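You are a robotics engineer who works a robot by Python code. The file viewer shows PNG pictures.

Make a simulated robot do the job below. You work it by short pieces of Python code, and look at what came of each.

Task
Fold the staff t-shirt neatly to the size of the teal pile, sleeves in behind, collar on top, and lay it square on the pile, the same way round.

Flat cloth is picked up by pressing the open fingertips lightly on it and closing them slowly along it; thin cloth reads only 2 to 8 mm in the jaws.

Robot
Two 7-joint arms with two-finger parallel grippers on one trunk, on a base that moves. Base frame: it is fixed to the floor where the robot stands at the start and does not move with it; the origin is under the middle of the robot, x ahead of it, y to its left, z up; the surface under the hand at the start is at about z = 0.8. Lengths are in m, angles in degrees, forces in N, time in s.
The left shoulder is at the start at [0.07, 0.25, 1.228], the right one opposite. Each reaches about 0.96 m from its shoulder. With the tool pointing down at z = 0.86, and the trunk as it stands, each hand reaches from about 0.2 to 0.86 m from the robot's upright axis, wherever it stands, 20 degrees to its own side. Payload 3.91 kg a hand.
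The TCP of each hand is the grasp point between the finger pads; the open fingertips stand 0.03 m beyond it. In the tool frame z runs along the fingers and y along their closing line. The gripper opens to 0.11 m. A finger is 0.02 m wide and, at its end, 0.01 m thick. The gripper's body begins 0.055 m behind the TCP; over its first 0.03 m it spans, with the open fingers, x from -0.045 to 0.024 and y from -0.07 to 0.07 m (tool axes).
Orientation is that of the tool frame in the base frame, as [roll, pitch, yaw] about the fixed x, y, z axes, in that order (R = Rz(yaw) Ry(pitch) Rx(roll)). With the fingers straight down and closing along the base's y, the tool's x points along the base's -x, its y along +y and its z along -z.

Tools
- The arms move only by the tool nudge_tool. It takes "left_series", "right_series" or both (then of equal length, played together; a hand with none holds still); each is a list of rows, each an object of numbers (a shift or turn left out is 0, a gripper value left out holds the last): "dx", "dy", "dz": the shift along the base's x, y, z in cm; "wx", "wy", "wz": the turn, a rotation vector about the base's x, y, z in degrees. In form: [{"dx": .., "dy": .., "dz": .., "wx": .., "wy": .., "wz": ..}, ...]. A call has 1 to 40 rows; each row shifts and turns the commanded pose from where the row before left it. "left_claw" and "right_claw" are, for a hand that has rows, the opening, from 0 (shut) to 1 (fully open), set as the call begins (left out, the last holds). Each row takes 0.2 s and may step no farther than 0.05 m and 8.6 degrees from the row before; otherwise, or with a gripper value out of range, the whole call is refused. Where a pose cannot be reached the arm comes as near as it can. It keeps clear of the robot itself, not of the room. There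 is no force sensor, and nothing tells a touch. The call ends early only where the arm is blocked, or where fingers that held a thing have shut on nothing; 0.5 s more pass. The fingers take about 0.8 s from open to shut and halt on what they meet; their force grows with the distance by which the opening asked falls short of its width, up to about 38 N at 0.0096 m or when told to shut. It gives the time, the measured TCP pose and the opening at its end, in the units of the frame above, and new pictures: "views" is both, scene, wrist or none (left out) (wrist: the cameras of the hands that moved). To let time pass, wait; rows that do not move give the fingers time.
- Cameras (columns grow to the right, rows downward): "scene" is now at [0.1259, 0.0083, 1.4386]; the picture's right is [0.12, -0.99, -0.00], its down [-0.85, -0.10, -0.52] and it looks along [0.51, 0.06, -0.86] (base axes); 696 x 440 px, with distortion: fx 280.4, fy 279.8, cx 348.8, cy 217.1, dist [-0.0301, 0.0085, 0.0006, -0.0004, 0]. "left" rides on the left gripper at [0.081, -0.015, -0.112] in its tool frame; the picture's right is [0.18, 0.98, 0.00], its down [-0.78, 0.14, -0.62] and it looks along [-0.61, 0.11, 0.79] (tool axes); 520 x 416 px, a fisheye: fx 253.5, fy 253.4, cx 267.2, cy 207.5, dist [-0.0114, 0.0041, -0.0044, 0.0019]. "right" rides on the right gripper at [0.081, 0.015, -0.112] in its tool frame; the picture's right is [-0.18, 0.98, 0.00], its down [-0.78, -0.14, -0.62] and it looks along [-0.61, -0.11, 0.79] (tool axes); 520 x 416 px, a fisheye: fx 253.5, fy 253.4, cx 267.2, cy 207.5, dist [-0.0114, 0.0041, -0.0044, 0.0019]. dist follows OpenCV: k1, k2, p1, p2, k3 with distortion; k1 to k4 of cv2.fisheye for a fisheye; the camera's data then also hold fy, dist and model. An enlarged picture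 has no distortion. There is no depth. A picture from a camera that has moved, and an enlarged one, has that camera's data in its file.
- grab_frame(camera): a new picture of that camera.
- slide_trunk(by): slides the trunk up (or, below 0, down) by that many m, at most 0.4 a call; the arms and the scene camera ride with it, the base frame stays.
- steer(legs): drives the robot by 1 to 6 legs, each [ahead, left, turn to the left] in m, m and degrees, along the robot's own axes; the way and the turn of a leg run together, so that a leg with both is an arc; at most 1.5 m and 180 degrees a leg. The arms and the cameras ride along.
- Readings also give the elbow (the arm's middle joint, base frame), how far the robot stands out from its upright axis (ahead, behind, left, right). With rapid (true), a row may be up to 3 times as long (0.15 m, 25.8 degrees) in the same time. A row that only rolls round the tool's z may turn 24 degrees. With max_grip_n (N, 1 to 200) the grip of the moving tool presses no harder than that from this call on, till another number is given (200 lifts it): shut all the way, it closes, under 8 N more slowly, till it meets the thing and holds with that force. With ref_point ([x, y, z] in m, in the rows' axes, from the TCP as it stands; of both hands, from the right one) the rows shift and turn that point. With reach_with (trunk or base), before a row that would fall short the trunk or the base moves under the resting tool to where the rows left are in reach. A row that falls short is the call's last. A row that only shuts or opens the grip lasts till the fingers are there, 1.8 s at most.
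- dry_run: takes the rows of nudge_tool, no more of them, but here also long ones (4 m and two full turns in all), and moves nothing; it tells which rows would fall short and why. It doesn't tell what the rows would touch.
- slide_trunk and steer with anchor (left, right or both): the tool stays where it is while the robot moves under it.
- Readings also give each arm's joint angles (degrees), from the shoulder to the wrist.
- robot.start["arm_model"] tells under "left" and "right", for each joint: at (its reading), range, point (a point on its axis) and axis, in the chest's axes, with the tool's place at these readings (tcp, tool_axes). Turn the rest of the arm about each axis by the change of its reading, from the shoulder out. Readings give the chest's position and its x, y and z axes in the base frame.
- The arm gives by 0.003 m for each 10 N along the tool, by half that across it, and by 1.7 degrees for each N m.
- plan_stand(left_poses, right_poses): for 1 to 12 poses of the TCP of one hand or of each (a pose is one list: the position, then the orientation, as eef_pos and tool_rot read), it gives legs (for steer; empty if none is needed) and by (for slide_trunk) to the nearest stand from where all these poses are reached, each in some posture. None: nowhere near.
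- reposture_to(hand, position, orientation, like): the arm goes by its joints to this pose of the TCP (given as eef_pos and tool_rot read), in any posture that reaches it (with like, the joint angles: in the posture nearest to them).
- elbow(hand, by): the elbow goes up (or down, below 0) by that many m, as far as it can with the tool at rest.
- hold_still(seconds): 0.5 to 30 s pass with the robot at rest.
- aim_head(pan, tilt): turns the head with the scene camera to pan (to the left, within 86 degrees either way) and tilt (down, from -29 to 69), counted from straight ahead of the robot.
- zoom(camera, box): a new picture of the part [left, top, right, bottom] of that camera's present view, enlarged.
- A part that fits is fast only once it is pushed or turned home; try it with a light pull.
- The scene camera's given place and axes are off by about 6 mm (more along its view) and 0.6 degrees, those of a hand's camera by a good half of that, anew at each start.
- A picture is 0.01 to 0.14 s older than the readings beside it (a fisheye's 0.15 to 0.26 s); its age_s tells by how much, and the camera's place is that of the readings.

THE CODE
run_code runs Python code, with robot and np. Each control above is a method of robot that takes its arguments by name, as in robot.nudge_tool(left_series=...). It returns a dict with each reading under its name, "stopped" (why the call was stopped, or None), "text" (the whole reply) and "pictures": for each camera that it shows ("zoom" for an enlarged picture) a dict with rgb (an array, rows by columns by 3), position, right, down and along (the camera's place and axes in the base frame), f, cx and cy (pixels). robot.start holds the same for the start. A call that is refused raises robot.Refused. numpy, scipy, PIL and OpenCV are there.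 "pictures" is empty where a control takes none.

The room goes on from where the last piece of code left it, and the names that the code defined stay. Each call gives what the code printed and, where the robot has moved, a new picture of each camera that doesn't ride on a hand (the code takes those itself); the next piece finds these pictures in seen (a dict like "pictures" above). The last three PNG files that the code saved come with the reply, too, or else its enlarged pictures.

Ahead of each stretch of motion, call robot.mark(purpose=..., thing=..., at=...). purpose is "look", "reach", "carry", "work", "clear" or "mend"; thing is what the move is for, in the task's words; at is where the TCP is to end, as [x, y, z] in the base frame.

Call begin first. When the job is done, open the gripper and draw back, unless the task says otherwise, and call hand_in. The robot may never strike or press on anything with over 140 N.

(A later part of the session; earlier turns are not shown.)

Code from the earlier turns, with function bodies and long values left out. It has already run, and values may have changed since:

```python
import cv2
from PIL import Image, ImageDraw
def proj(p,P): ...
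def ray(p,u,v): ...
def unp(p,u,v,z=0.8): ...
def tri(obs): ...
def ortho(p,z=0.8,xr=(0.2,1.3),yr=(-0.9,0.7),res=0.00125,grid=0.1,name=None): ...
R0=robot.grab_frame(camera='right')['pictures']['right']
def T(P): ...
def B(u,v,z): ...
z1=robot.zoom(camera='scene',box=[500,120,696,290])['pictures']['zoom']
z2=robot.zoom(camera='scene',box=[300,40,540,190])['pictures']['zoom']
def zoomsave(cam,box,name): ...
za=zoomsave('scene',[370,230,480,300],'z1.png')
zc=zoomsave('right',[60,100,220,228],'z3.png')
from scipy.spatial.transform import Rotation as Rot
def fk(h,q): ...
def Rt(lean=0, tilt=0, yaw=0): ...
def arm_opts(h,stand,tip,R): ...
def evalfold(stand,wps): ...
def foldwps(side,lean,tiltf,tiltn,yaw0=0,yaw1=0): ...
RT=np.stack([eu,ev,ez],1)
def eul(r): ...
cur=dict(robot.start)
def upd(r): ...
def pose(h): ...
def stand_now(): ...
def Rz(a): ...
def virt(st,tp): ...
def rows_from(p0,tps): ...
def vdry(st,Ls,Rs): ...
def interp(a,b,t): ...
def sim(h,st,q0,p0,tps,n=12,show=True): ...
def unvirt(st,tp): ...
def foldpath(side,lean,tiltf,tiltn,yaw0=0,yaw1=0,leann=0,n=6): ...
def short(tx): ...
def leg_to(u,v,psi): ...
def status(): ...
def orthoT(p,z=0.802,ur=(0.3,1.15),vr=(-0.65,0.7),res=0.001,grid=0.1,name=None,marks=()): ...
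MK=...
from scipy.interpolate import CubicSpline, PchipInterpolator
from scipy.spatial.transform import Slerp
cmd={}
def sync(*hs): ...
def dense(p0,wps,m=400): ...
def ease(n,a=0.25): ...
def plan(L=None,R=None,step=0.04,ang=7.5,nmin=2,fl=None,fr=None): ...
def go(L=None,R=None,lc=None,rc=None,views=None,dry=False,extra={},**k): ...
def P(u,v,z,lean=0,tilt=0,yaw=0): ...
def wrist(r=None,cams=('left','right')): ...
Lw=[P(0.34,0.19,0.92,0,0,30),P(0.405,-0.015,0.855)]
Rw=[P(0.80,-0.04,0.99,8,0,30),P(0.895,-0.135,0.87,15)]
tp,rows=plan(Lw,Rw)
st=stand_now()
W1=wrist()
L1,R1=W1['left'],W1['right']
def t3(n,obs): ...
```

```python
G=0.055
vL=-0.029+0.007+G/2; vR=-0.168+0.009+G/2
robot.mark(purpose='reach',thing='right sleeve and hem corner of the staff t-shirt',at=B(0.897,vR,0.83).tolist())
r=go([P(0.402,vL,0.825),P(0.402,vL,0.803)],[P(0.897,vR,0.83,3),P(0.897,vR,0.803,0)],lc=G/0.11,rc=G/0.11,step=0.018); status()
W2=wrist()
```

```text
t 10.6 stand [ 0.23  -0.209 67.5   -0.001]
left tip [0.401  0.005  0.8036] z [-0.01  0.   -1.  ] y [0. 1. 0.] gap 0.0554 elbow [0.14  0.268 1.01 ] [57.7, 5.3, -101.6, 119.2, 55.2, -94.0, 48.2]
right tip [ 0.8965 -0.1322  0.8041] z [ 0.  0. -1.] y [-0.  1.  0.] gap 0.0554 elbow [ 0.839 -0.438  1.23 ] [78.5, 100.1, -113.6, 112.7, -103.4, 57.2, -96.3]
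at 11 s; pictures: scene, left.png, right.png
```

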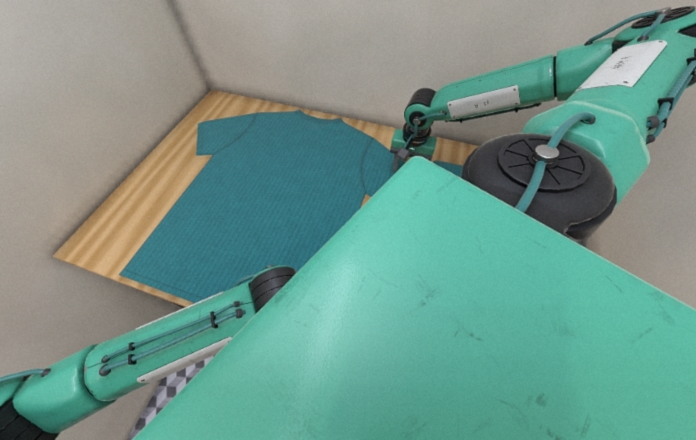

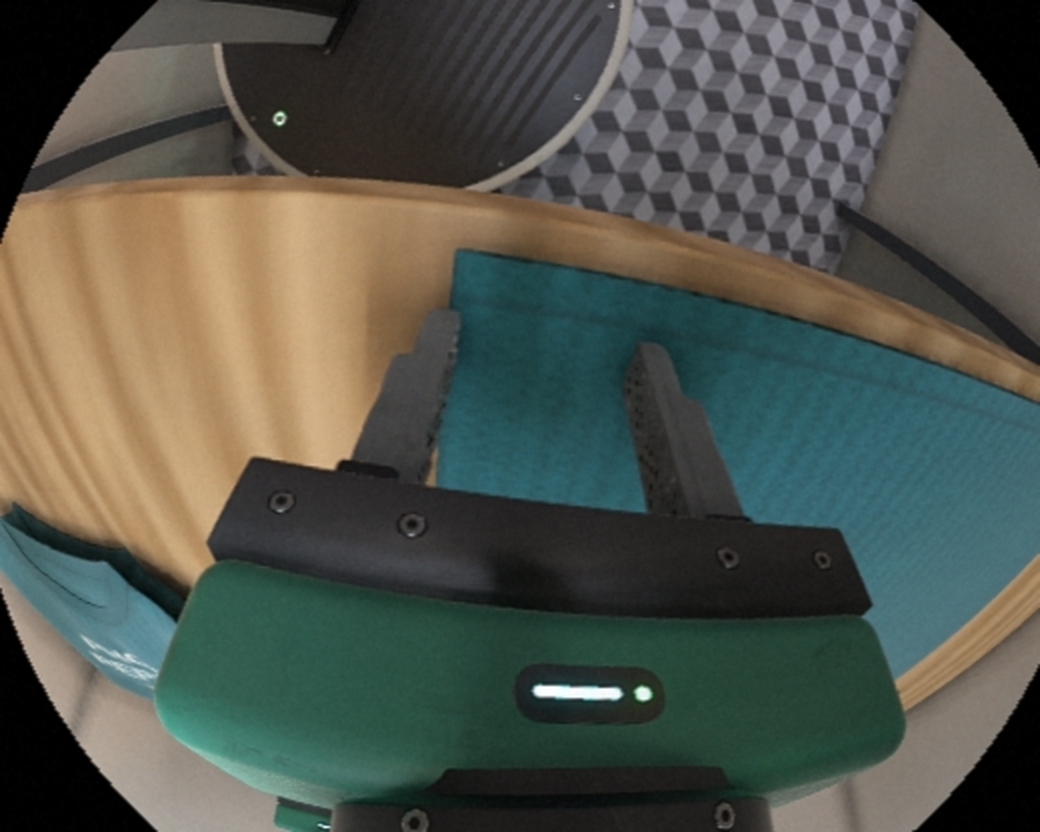

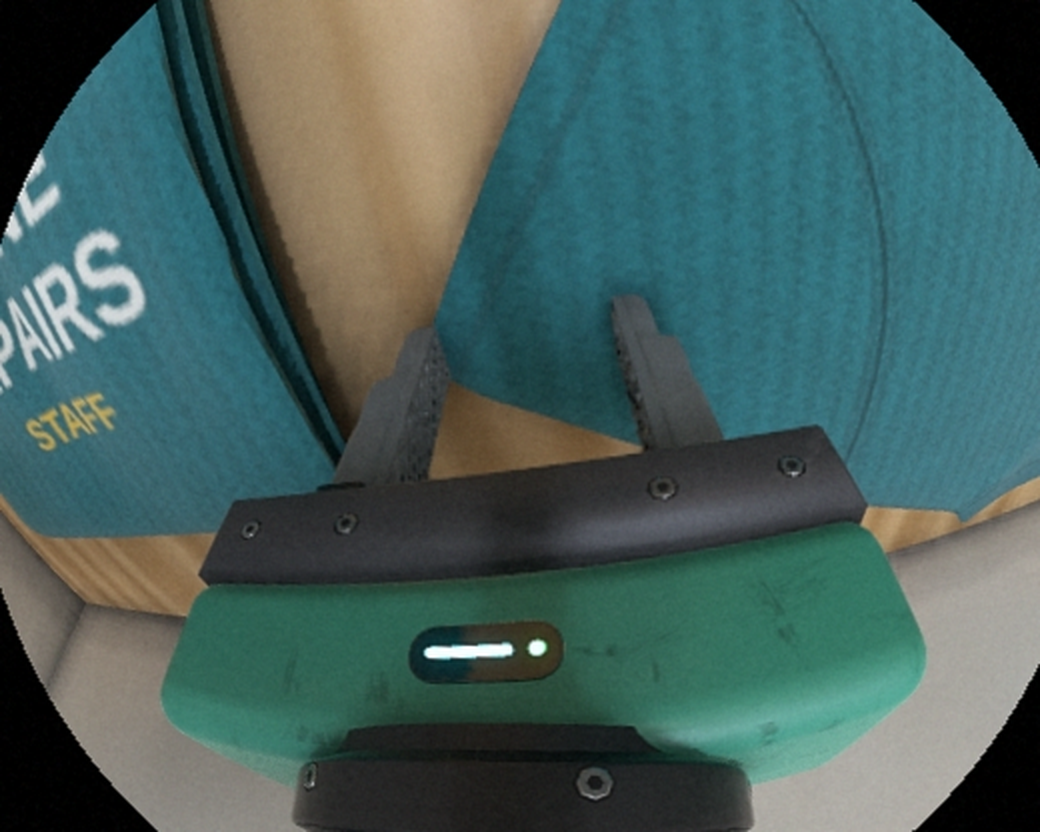

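```python
L2,R2=W2['left'],W2['right']
t3('hem',[(L1,529/2,206/2),(L2,456/2,249/2)])
t3('colR',[(R1,908/2,400/2),(R2,962/2,521/2)])
def match_height(p,q,ur,vr,zs=np.arange(0.785,0.82,0.001),res=0.0005):
    out=[]
    for z in zs:
        a=np.asarray(orthoT(p,z,ur,vr,res,grid=0)).astype(np.float32).mean(2); b=np.asarray(orthoT(q,z,ur,vr,res,grid=0)).astype(np.float32).mean(2)
        a=cv2.GaussianBlur(a,(0,0),1.5)-cv2.GaussianBlur(a,(0,0),10); b=cv2.GaussianBlur(b,(0,0),1.5)-cv2.GaussianBlur(b,(0,0),10)
        out.append((a*b).sum()/np.sqrt((a*a).sum()*(b*b).sum()))
    i=int(np.argmax(out)); return zs[i].round(4),round(float(out[i]),2)
print(match_height(L1,L2,(0.375,0.44),(0.06,0.16)),match_height(L1,L2,(0.365,0.44),(-0.18,-0.07)))
print(match_height(R1,R2,(0.81,0.88),(-0.09,0.03)),match_height(R1,R2,(0.81,0.87),(-0.19,-0.1)))
zoomsave('left',[190,110,350,238],'z1.png');zoomsave('right',[180,110,340,238],'z2.png');
```

```text
hem [ 0.3728 -0.024   0.8016] [0.0002 0.0002]
colR [1.0967 0.1537 0.7795] [0.0003 0.0003]
(np.float64(0.804), 0.65) (np.float64(0.794), 0.87)
(np.float64(0.79), 0.68) (np.float64(0.798), 0.81)
at 11 s; pictures: z1.png, z2.png
```

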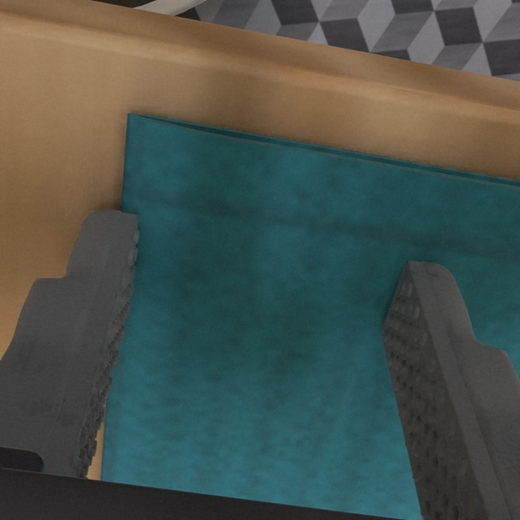

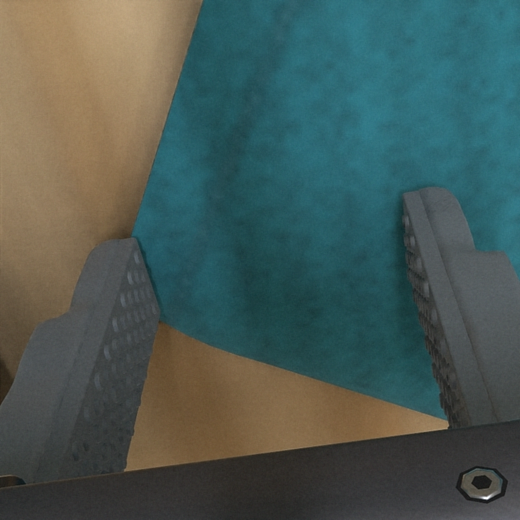

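```python
vL+=0.003; vR+=0.003
r=go([P(0.402,vL,0.8015),P(0.402,vL,0.7975)],[P(0.897,vR,0.8015),P(0.897,vR,0.7975)]); status()
print(r['text'][:400])
```

```text
t 11.3 stand [ 0.23  -0.209 67.5   -0.   ]
left tip [0.4005 0.0067 0.8011] z [-0.  0. -1.] y [0. 1. 0.] gap 0.0552 elbow [0.139 0.269 1.01 ] [57.7, 5.6, -101.8, 118.9, 54.7, -93.7, 47.8]
right tip [ 0.8957 -0.1298  0.8003] z [ 0.01  0.   -1.  ] y [-0.  1.  0.] gap 0.0554 elbow [ 0.842 -0.433  1.229] [78.2, 99.3, -113.9, 112.2, -103.6, 56.6, -95.7]
time: 11.3
left_eef_pos: [0.3784, -0.1314, 0.8311]
left_tool_rot: [179.8, -0.1, 159.8]
left_finger_gap: 0.0552
left_joint angles: [57.7, 5.6, -101.8, 118.9, 54.7, -93.7, 47.8]
left_elbow: [0.2231, 0.205, 1.01]
right_eef_pos: [0.7964, -0.4297, 0.8303]
right_tool_rot: [180.0, 0.3, 160.1]
right_finger_gap: 0.0554
right_joint angles: [78.2, 99.3, -113.9, 112.2, -103.6, 56.6, -95.7]
right_elbow: [0.642
at 11 s; pictures: scene
```

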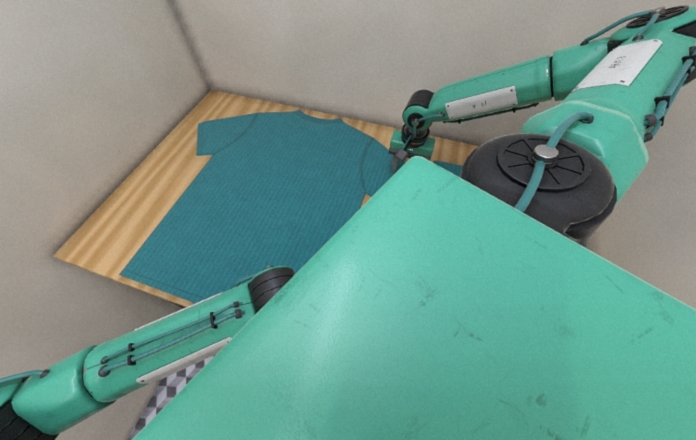

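```python
def raw(L=None,R=None,lc=None,rc=None,**extra):
    kw={}
    if L: kw['left_series']=rows_from(cmd['left'],L)
    if R: kw['right_series']=rows_from(cmd['right'],R)
    if lc is not None: kw['left_claw']=lc
    if rc is not None: kw['right_claw']=rc
    r=upd(robot.nudge_tool(**kw,**extra))
    if L: cmd['left']=L[-1]
    if R: cmd['right']=R[-1]
    if r['stopped']: print('STOPPED',r['stopped'])
    return r
def line(h,d,n,hold=0):
    p,R=cmd[h]; return [(p+np.array(d)*min(1,(i+1)/n),R) for i in range(n+hold)]
r=raw(line('left',[0,0.018,0],5,1),line('right',[0,0.018,0],5,1),lc=0,rc=0,max_grip_n=7.5); status()
W3=wrist()
```

```text
t 14.9 stand [ 0.23  -0.209 67.5    0.   ]
left tip [0.4008 0.0256 0.8009] z [ 0.  0. -1.] y [-0.  1.  0.] gap 0.0083 elbow [0.128 0.278 1.019] [58.9, 7.5, -101.4, 118.5, 55.4, -92.1, 45.8]
right tip [ 0.8954 -0.1118  0.8   ] z [-0.  0. -1.] y [-0.  1.  0.] gap 0.0034 elbow [ 0.85  -0.418  1.227] [78.0, 96.9, -113.1, 111.2, -102.7, 56.8, -94.7]
at 15 s; pictures: scene, left.png, right.png
```

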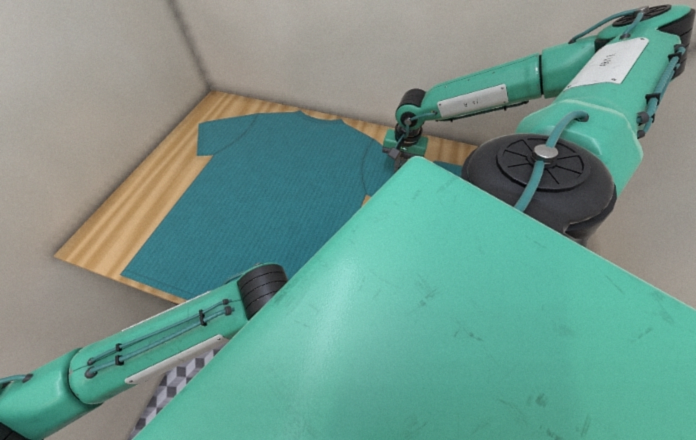

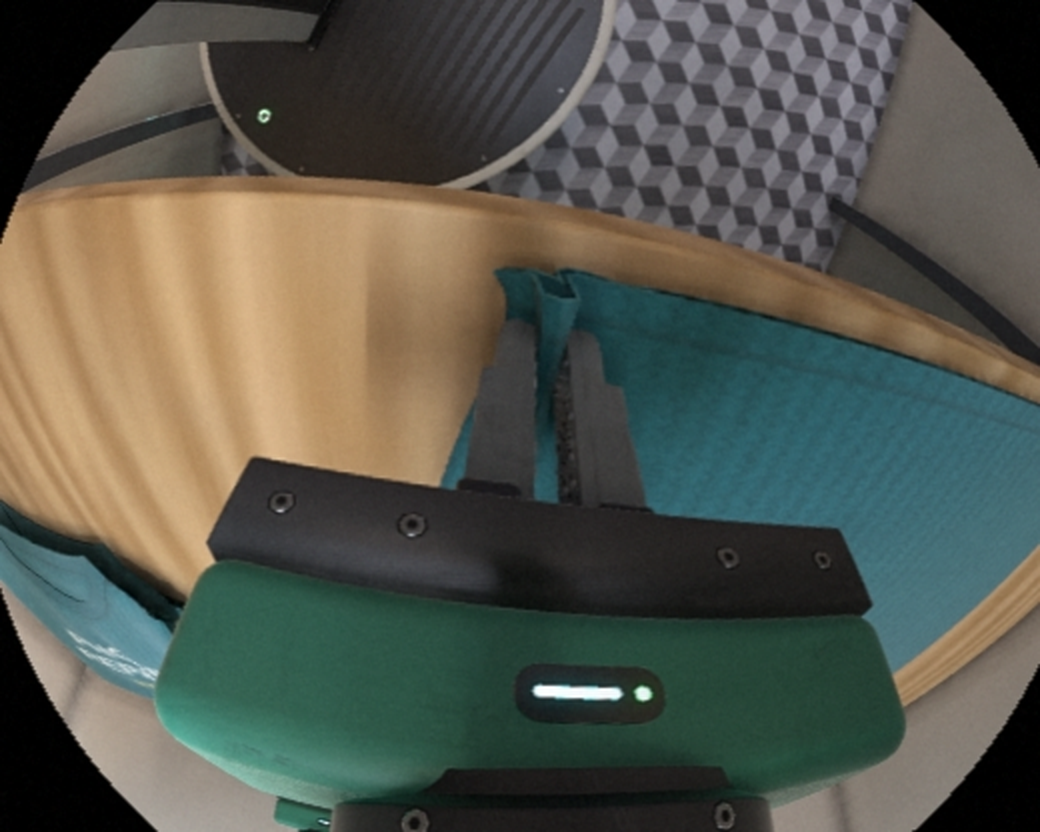

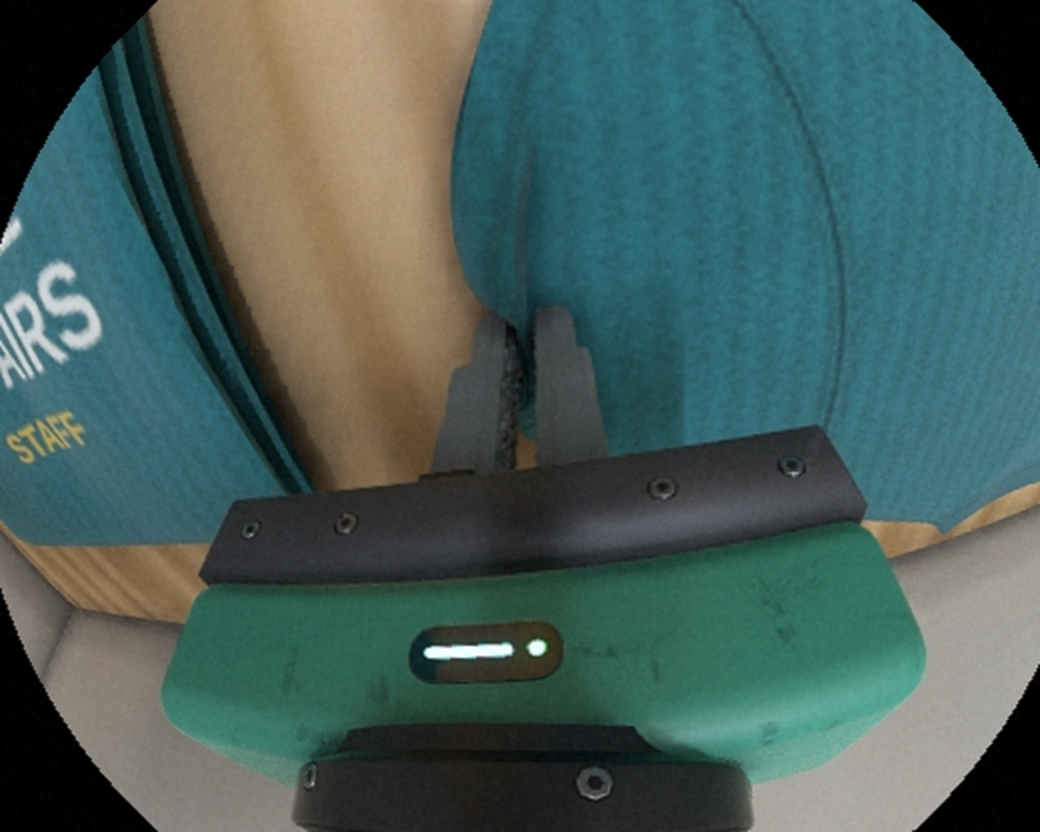

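```python
zoomsave('left',[220,115,330,203],'z1.png');zoomsave('right',[200,120,320,216],'z2.png');
S2=robot.grab_frame(camera='scene')['pictures']['scene']; orthoT(S2,vr=(-0.2,0.7),name='o1.png',marks=MK);
```

```text
at 15 s; pictures: z1.png, z2.png, o1.png
```

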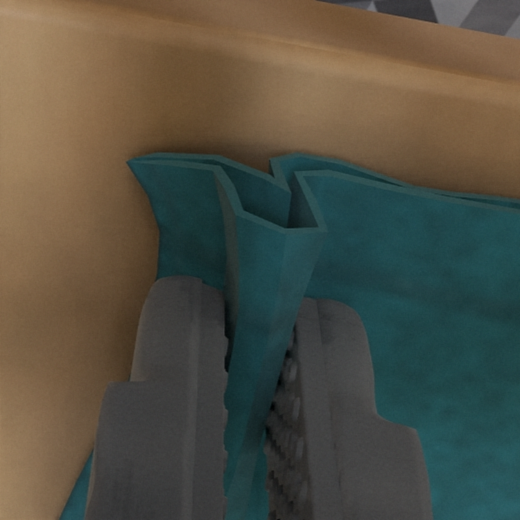

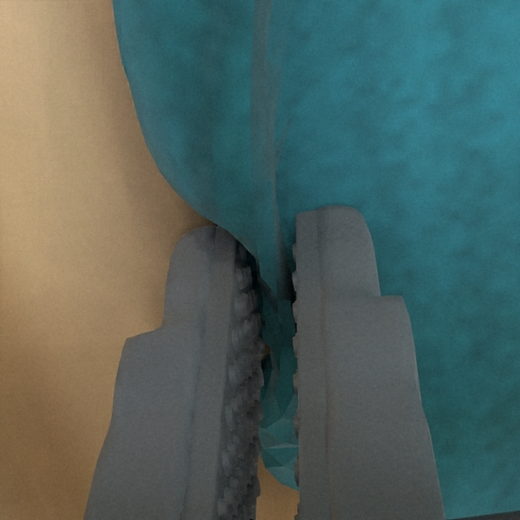

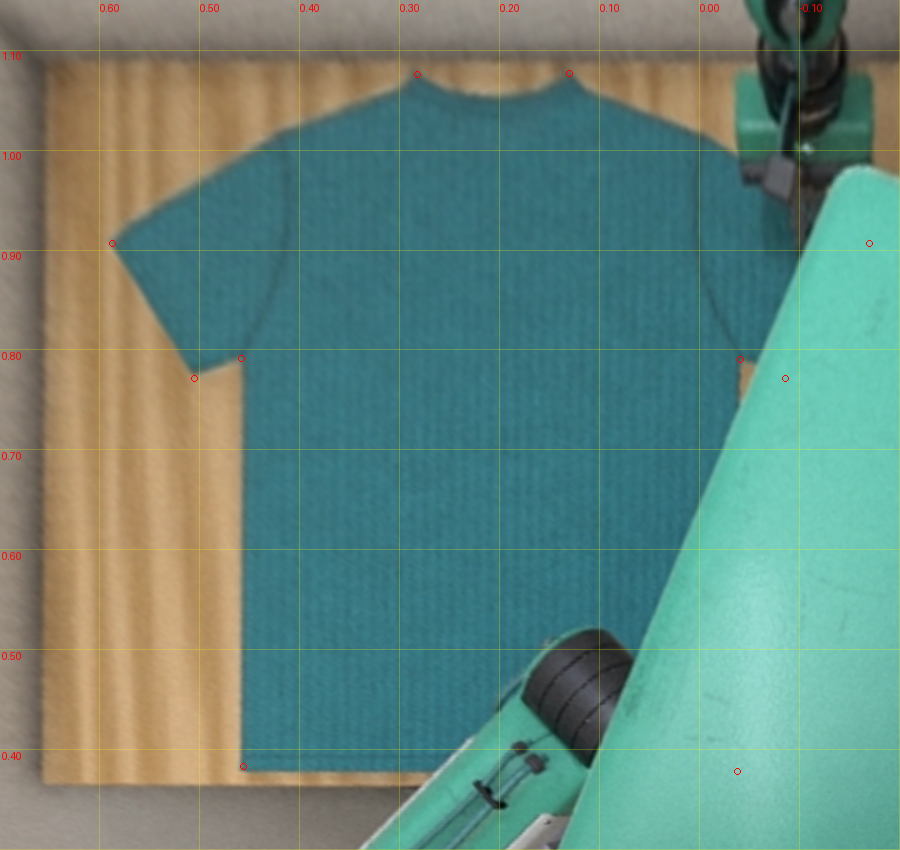

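```python
def arc(h,end,b,lean=0,tilt=0,yaw=0,l0=0,y0=0):
    p0=cmd[h][0].copy(); end=np.array(end,float)
    def f(t):
        ph=np.pi*t; k=(1-np.cos(ph))/2
        p=p0+(end-p0)*k; p[2]+=b*np.sin(ph)
        kk=t*t*(3-2*t)
        return p,Rt(l0+(lean-l0)*kk,tilt*kk,y0+(yaw-y0)*kk)
    return f
fl=arc('left',(0.400,0.140,0.825),0.06,0,-35); fr=arc('right',(0.897,0.255,0.825),0.14,12,-30,0)
tp,rows=plan(fl=fl,fr=fr,step=0.035); print(len(rows['left']),[round(float(np.linalg.norm(a[0]-b[0])),3) for a,b in zip(tp['left'],tp['right'])])
for h in tp: sim(h,stand_now(),cur[h+'_joint angles'],cmd[h],tp[h][4::5]+[tp[h][-1]],n=4)
robot.mark(purpose='work',thing='fold the right side and sleeve of the staff t-shirt over its back',at=B(0.897,0.255,0.85).tolist())
r=go(fl=fl,fr=fr,step=0.035,extra=dict(max_grip_n=20)); status()
if r:
    W4=wrist(); S3=robot.grab_frame(camera='scene')['pictures']['scene']; orthoT(S3,vr=(-0.2,0.7),name='o1.png',marks=MK)
```

```text
22 [0.514, 0.513, 0.513, 0.512, 0.511, 0.51, 0.508, 0.506, 0.504, 0.503, 0.503, 0.503, 0.503, 0.504, 0.505, 0.507, 0.508, 0.509, 0.51, 0.51, 0.51, 0.51]
left [ 61.   9. -97. 118.  61. -92.  43.] elbow [0.12  0.283 1.033] v range 0.276 0.283 err 0.0
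left [ 62.  16. -88. 116.  76. -89.  31.] elbow [0.075 0.301 1.05 ] v range 0.289 0.301 err 0.0
left [ 60.  21. -82. 105.  90. -87.  15.] elbow [0.038 0.301 1.042] v range 0.301 0.302 err 0.0
left [ 57.  21. -82.  97.  94. -86.   5.] elbow [0.031 0.292 1.025] v range 0.292 0.299 err 0.0
left [ 56.  21. -82.  97.  94. -86.   5.] elbow [0.031 0.29  1.022] v range 0.29 0.291 err 0.0
right [  83.   96. -106.  112. -100.   70.  -94.] elbow [ 0.846 -0.42   1.227] v range -0.42 -0.417 err 0.0
right [  89.   75. -100.  102.  -96.   93.  -86.] elbow [ 0.885 -0.278  1.225] v range -0.388 -0.278 err 0.0
right [  87.   46. -102.   70.  -96.  101.  -90.] elbow [ 0.85  -0.078  1.212] v range -0.227 -0.078 err 0.0
right [  79.   28. -105.   41.  -98.   97. -100.] elbow [0.777 0.021 1.155] v range -0.055 0.021 err 0.0
right [  77.   26. -105.   38.  -98.   96. -101.] elbow [0.768 0.027 1.144] v range 0.022 0.027 err 0.0
t 19.8 stand [ 0.23  -0.209 67.5   -0.001]
left tip [0.3988 0.1389 0.8259] z [ 0.   -0.57 -0.82] y [ 0.    0.82 -0.57] gap 0.0034 elbow [0.026 0.294 1.02 ] [56.4, 22.1, -82.0, 99.7, 93.1, -85.2, 6.0]
right tip [0.8958 0.2544 0.8255] z [ 0.21 -0.49 -0.85] y [-0.    0.87 -0.5 ] gap 0.0034 elbow [0.79  0.018 1.152] [78.8, 29.0, -106.1, 45.1, -96.8, 96.1, -97.6]
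at 20 s; pictures: scene, left.png, right.png, o1.png
```

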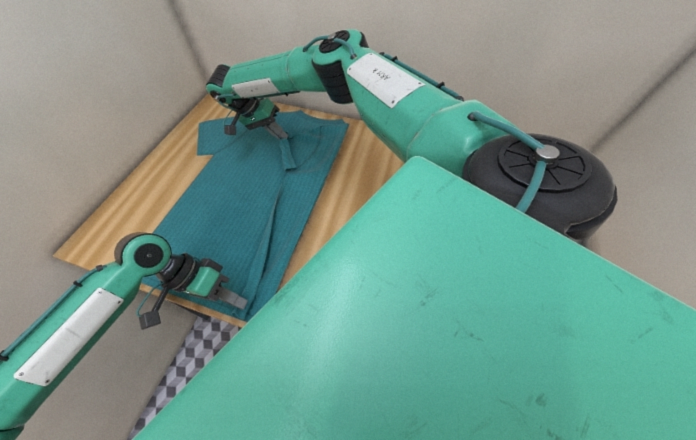

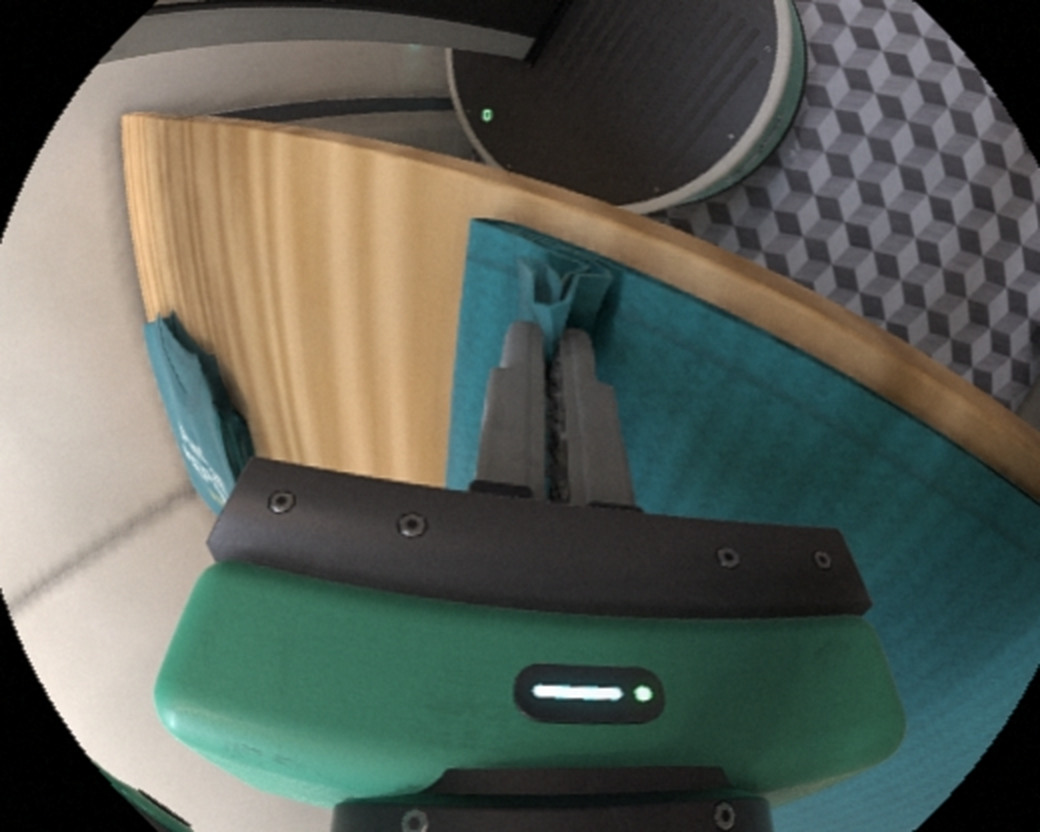

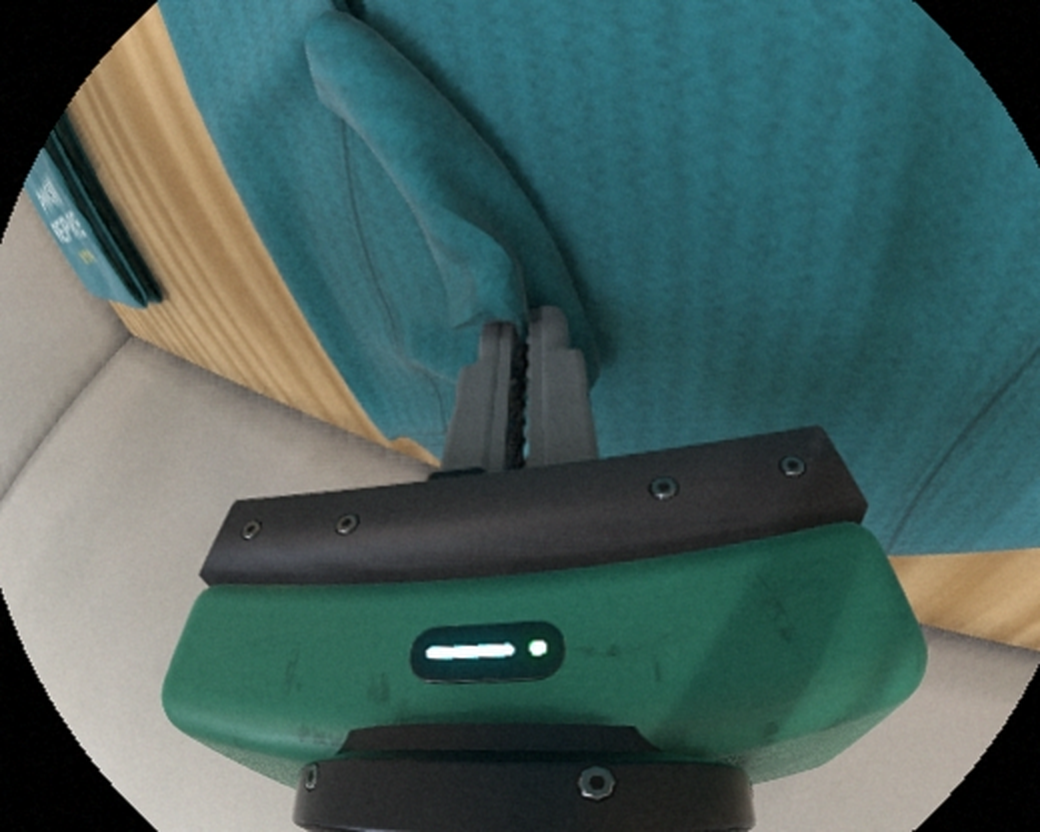

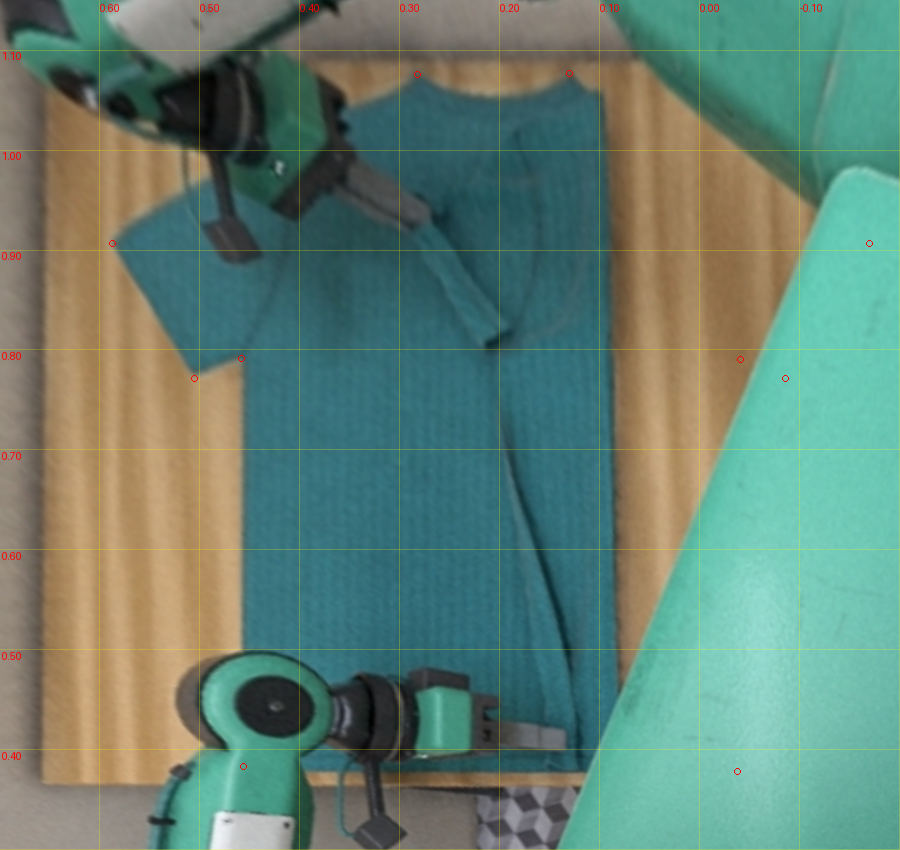

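```python
zz=zoomsave('scene',[190,100,410,330],'z1.png')
orthoT(zz,z=0.806,ur=(0.35,1.1),vr=(0.0,0.5),res=0.0008,grid=0.05,name='o1.png')
orthoT(W4['right'],z=0.806,ur=(0.7,1.12),vr=(0.0,0.5),res=0.0006,grid=0.05,name='o2.png');
print(T(unp(W4['left'],471/2,221/2,0.806)),T(unp(W4['left'],447/2,480/2,0.806)))
```

```text
[0.3745 0.0899 0.806 ] [0.5113 0.0924 0.806 ]
at 20 s; pictures: z1.png, o1.png, o2.png
```

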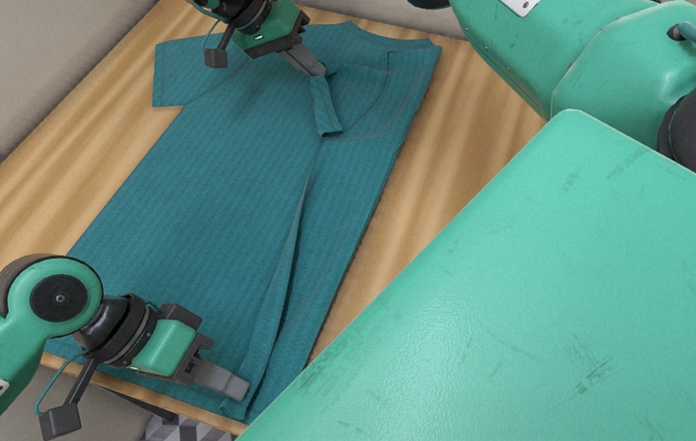

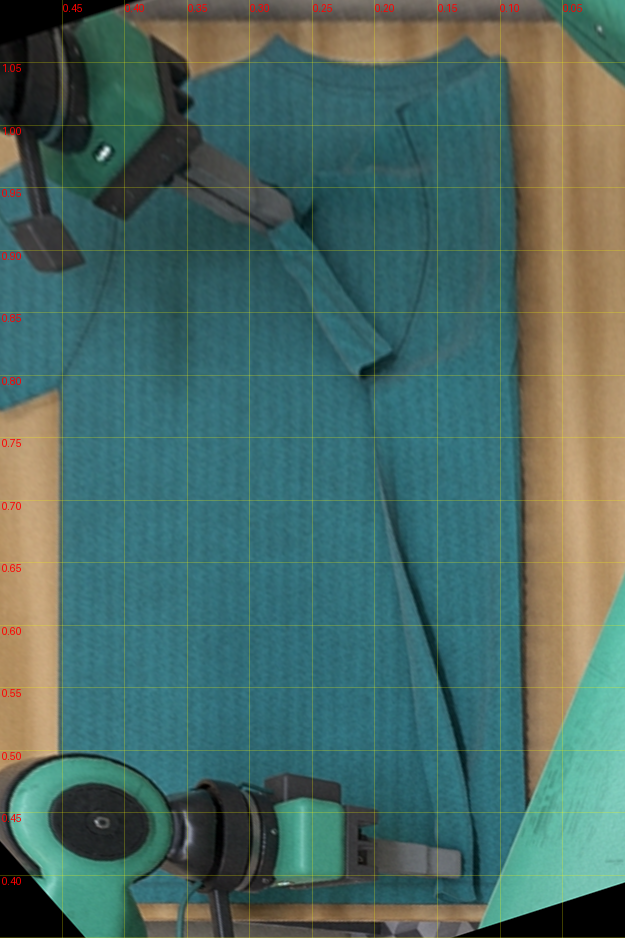

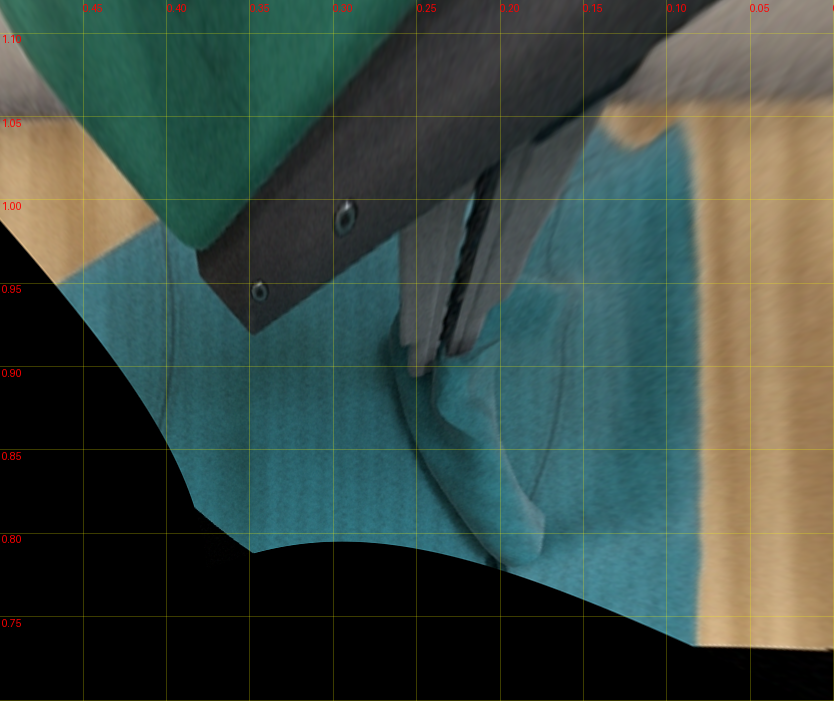

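```python
robot.mark(purpose='clear',thing='right side and sleeve of the staff t-shirt',at=B(0.897,0.34,0.90).tolist())
r=go([P(0.400,0.150,0.820,0,-32),P(0.400,0.205,0.817,0,-18),P(0.40,0.235,0.87,0,-8)],
     [P(0.897,0.265,0.821,12,-27),P(0.897,0.32,0.818,12,-12),P(0.89,0.345,0.87,14,0,8)],lc=0.02/0.11,rc=0.02/0.11,step=0.016); status()
if r:
    W5=wrist(); zz=zoomsave('scene',[170,90,390,320],'z1.png')
```

```text
t 22.6 stand [ 0.23  -0.209 67.5   -0.001]
left tip [0.3983 0.2341 0.8708] z [ 0.   -0.14 -0.99] y [ 0.    0.99 -0.14] gap 0.0206 elbow [0.031 0.326 1.088] [67.9, 23.5, -84.9, 105.5, 77.1, -89.5, 13.0]
right tip [0.8894 0.3445 0.8707] z [ 0.24  0.03 -0.97] y [-0.14  0.99 -0.  ] gap 0.0204 elbow [ 0.828 -0.024  1.185] [83.2, 37.7, -100.4, 62.0, -102.7, 73.5, -91.8]
at 23 s; pictures: scene, left.png, right.png, z1.png
```

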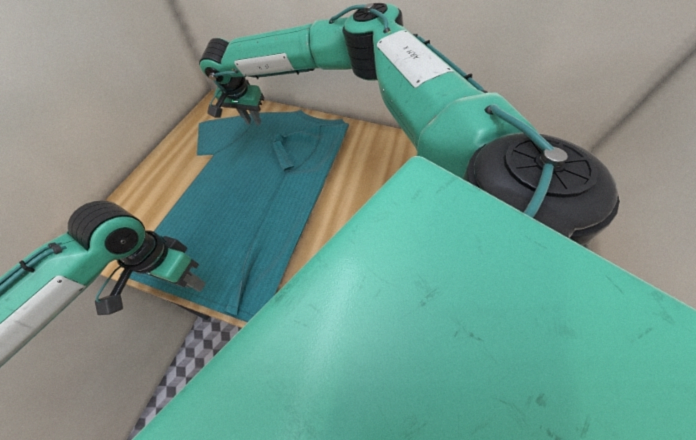

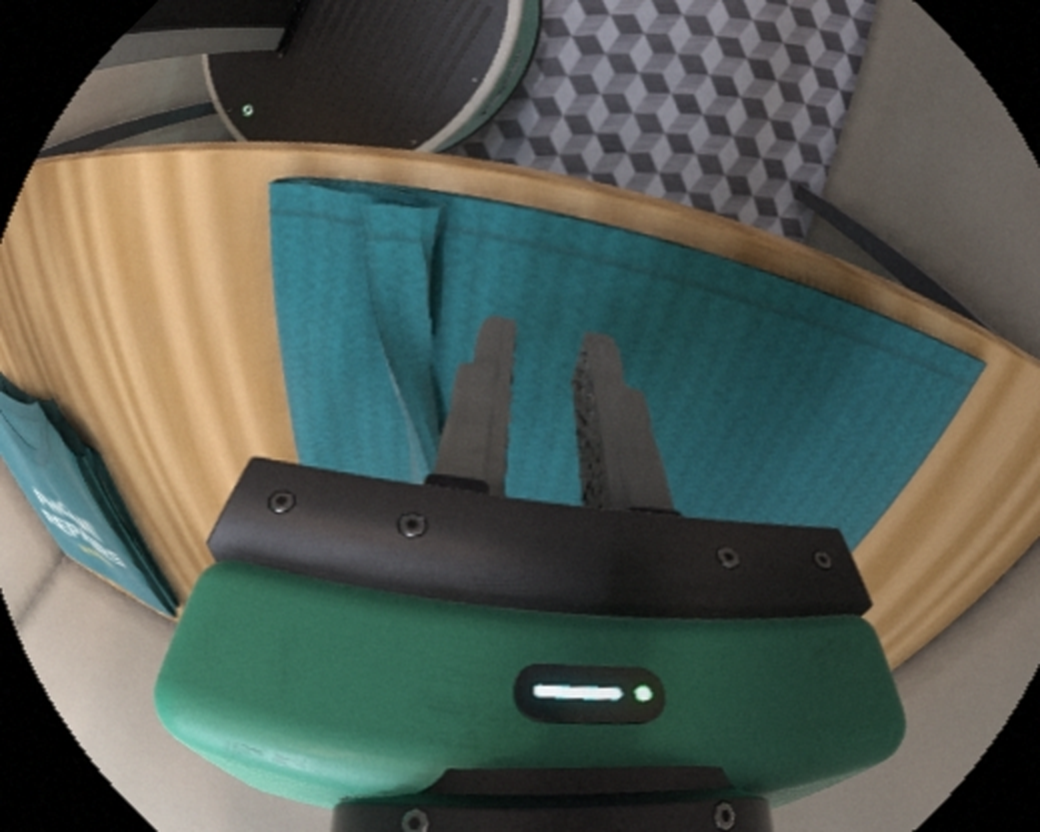

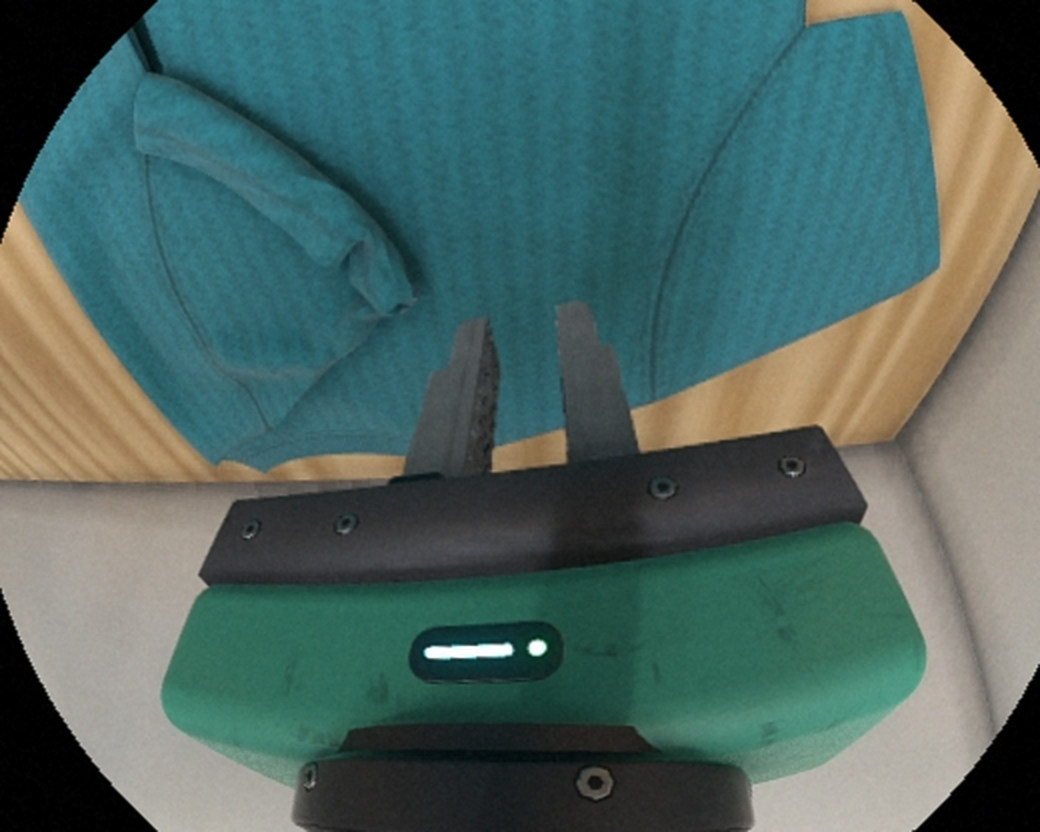

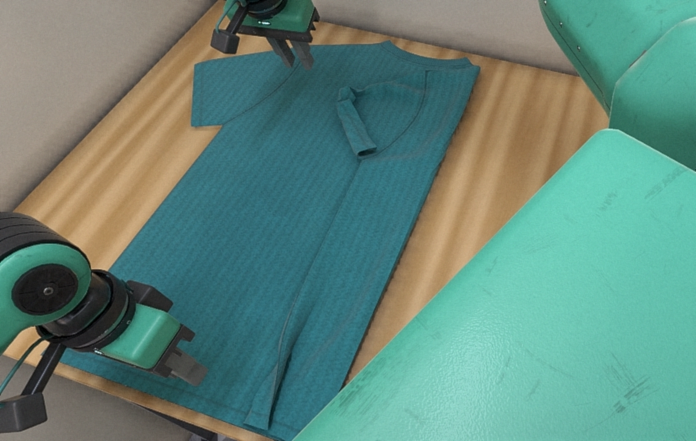

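```python
zq=zoomsave('right',[50,20,230,190],'z1.png')
zl=zoomsave('left',[120,70,270,200],'z2.png')
zs=zoomsave('scene',[250,115,350,178],'z3.png')
```

```text
at 23 s; pictures: z1.png, z2.png, z3.png
```

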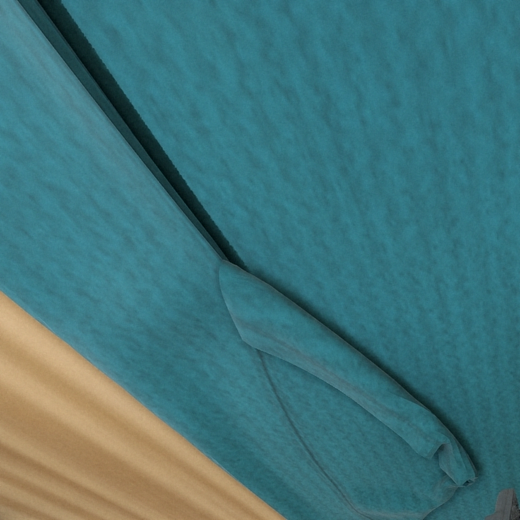

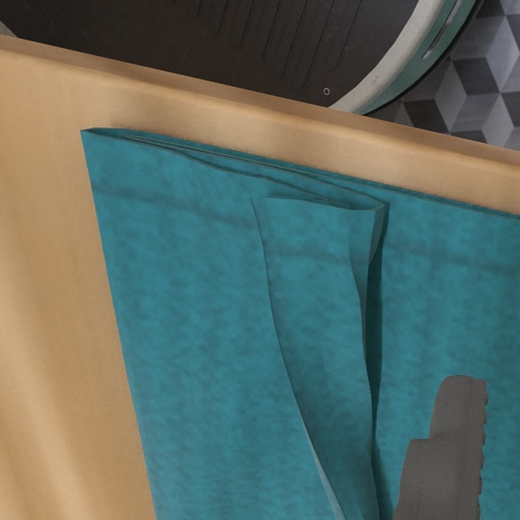

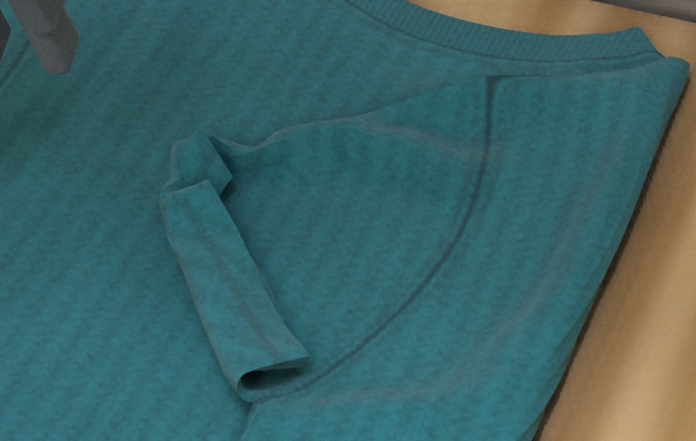

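```python
R5,L5=W5['right'],W5['left']
t3('cuff free corner',[(zs,308,357),(zq,243,343)])
t3('cuff crest armpit end',[(zs,240,378),(zq,221,262)])
t3('seam top (4 layers)',[(zs,490,76),(R5,270/2,428/2)])
t3('left pit',[(zz,222,125),(R5,806/2,27/2)])
t3('left cuff lo',[(zz,191,125),(R5,902/2,11/2)])
t3('left cuff hi',[(zz,195,64),(R5,940/2,267/2)])
t3('hem foldback corner',[(zz,269,430),(zl,251,198)])
t3('hem foldback crest',[(zz,245,421),(zl,385,206)])
orthoT(zs,z=0.812,ur=(0.72,1.1),vr=(0.05,0.38),res=0.0005,grid=0.05,name='o1.png')
orthoT(R5,z=0.806,ur=(0.72,1.1),vr=(0.05,0.62),res=0.0006,grid=0.05,name='o2.png')
orthoT(L5,z=0.804,ur=(0.35,0.6),vr=(0.03,0.52),res=0.0005,grid=0.05,name='o3.png');
```

```text
cuff free corner [0.8125 0.1891 0.8159] [0.0011 0.0011]
cuff crest armpit end [0.7856 0.2093 0.8216] [0.0039 0.0039]
seam top (4 layers) [1.0018 0.1778 0.8134] [0.0033 0.0033]
left pit [0.7885 0.4501 0.8067] [0.0024 0.0024]
left cuff lo [0.7694 0.4925 0.81  ] [0.0038 0.0038]
left cuff hi [0.8896 0.5623 0.8176] [0.0038 0.0038]
hem foldback corner [0.3842 0.1394 0.8015] [0.0003 0.0003]
hem foldback crest [0.384  0.1778 0.7867] [0.0025 0.0025]
at 23 s; pictures: o1.png, o2.png, o3.png
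```

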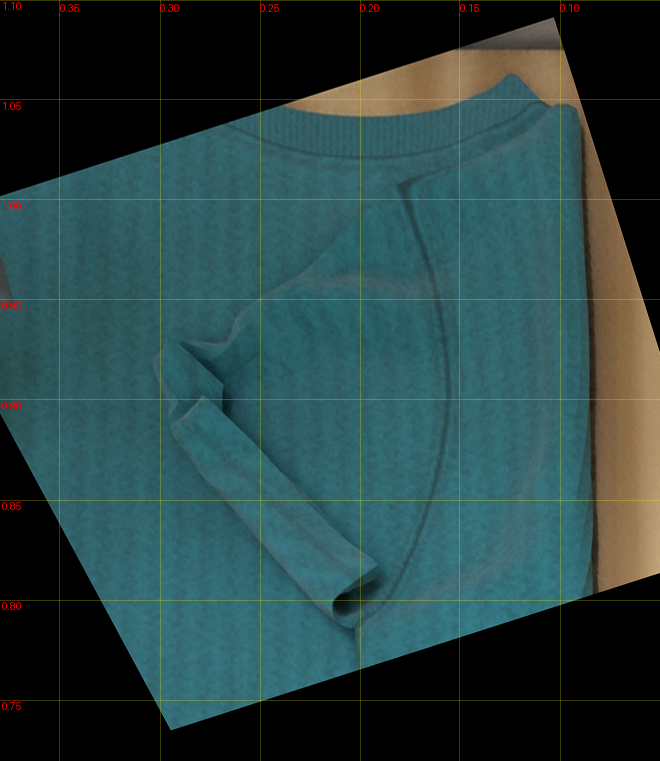

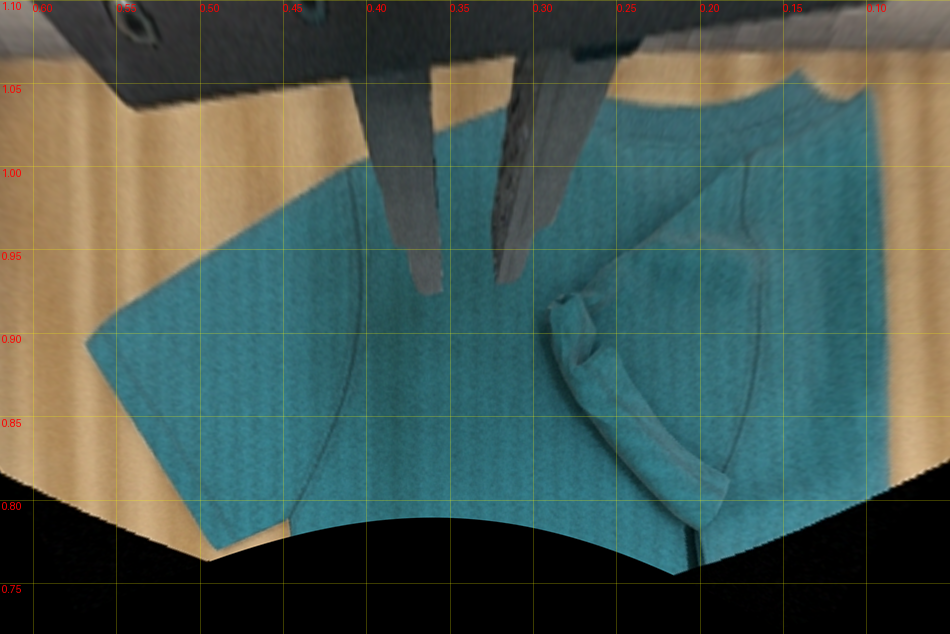

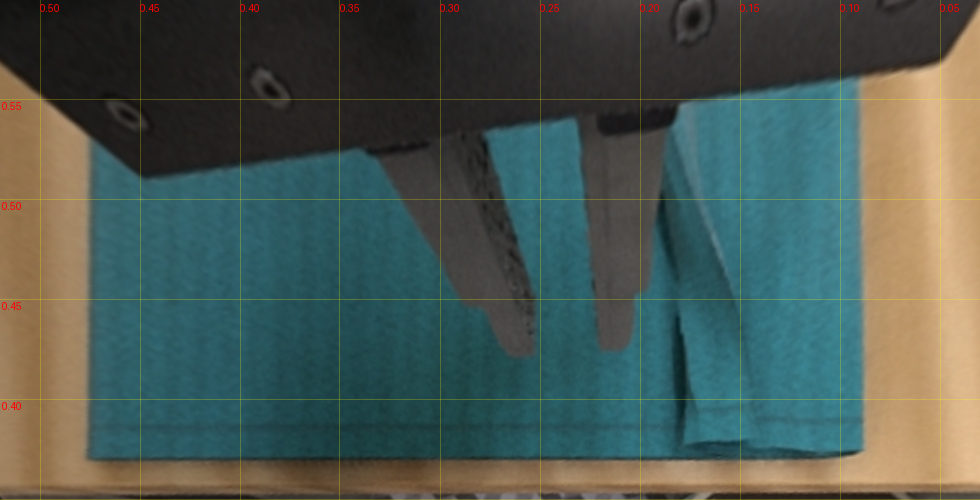

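```python
robot.mark(purpose='reach',thing='left sleeve and hem corner of the staff t-shirt',at=B(0.897,0.56,0.83).tolist())
Ls,Rs=foldpath(1,12,30,35,8,0)
for st in[(0.245,-0.025,67.5,0),(0.245,-0.04,67.5,0)]: print(short(vdry(st,Ls[1:],Rs[1:])))
r=upd(robot.steer(legs=[leg_to(0.245,-0.03,67.5)])); print(r['stopped']); sync(); status()
W6=wrist()
orthoT(W6['left'],ur=(0.33,0.55),vr=(0.3,0.6),res=0.0004,grid=0.02,name='left.png')
orthoT(W6['right'],ur=(0.75,1.05),vr=(0.35,0.7),res=0.0004,grid=0.02,name='right.png');
```

```text
every row is in reach
every row is in reach
None
t 24.8 stand [ 0.248 -0.032 67.9   -0.001]
left tip [0.4106 0.4115 0.8708] z [-0.   -0.14 -0.99] y [-0.    0.99 -0.14] gap 0.0206 elbow [0.042 0.503 1.088] [67.9, 23.4, -84.9, 105.4, 77.1, -89.6, 13.0]
right tip [0.9002 0.5232 0.871 ] z [ 0.24  0.03 -0.97] y [-0.14  0.99 -0.  ] gap 0.0204 elbow [0.84  0.155 1.185] [83.2, 37.7, -100.4, 62.1, -102.7, 73.6, -91.7]
at 25 s; pictures: scene, left.png, right.png
```

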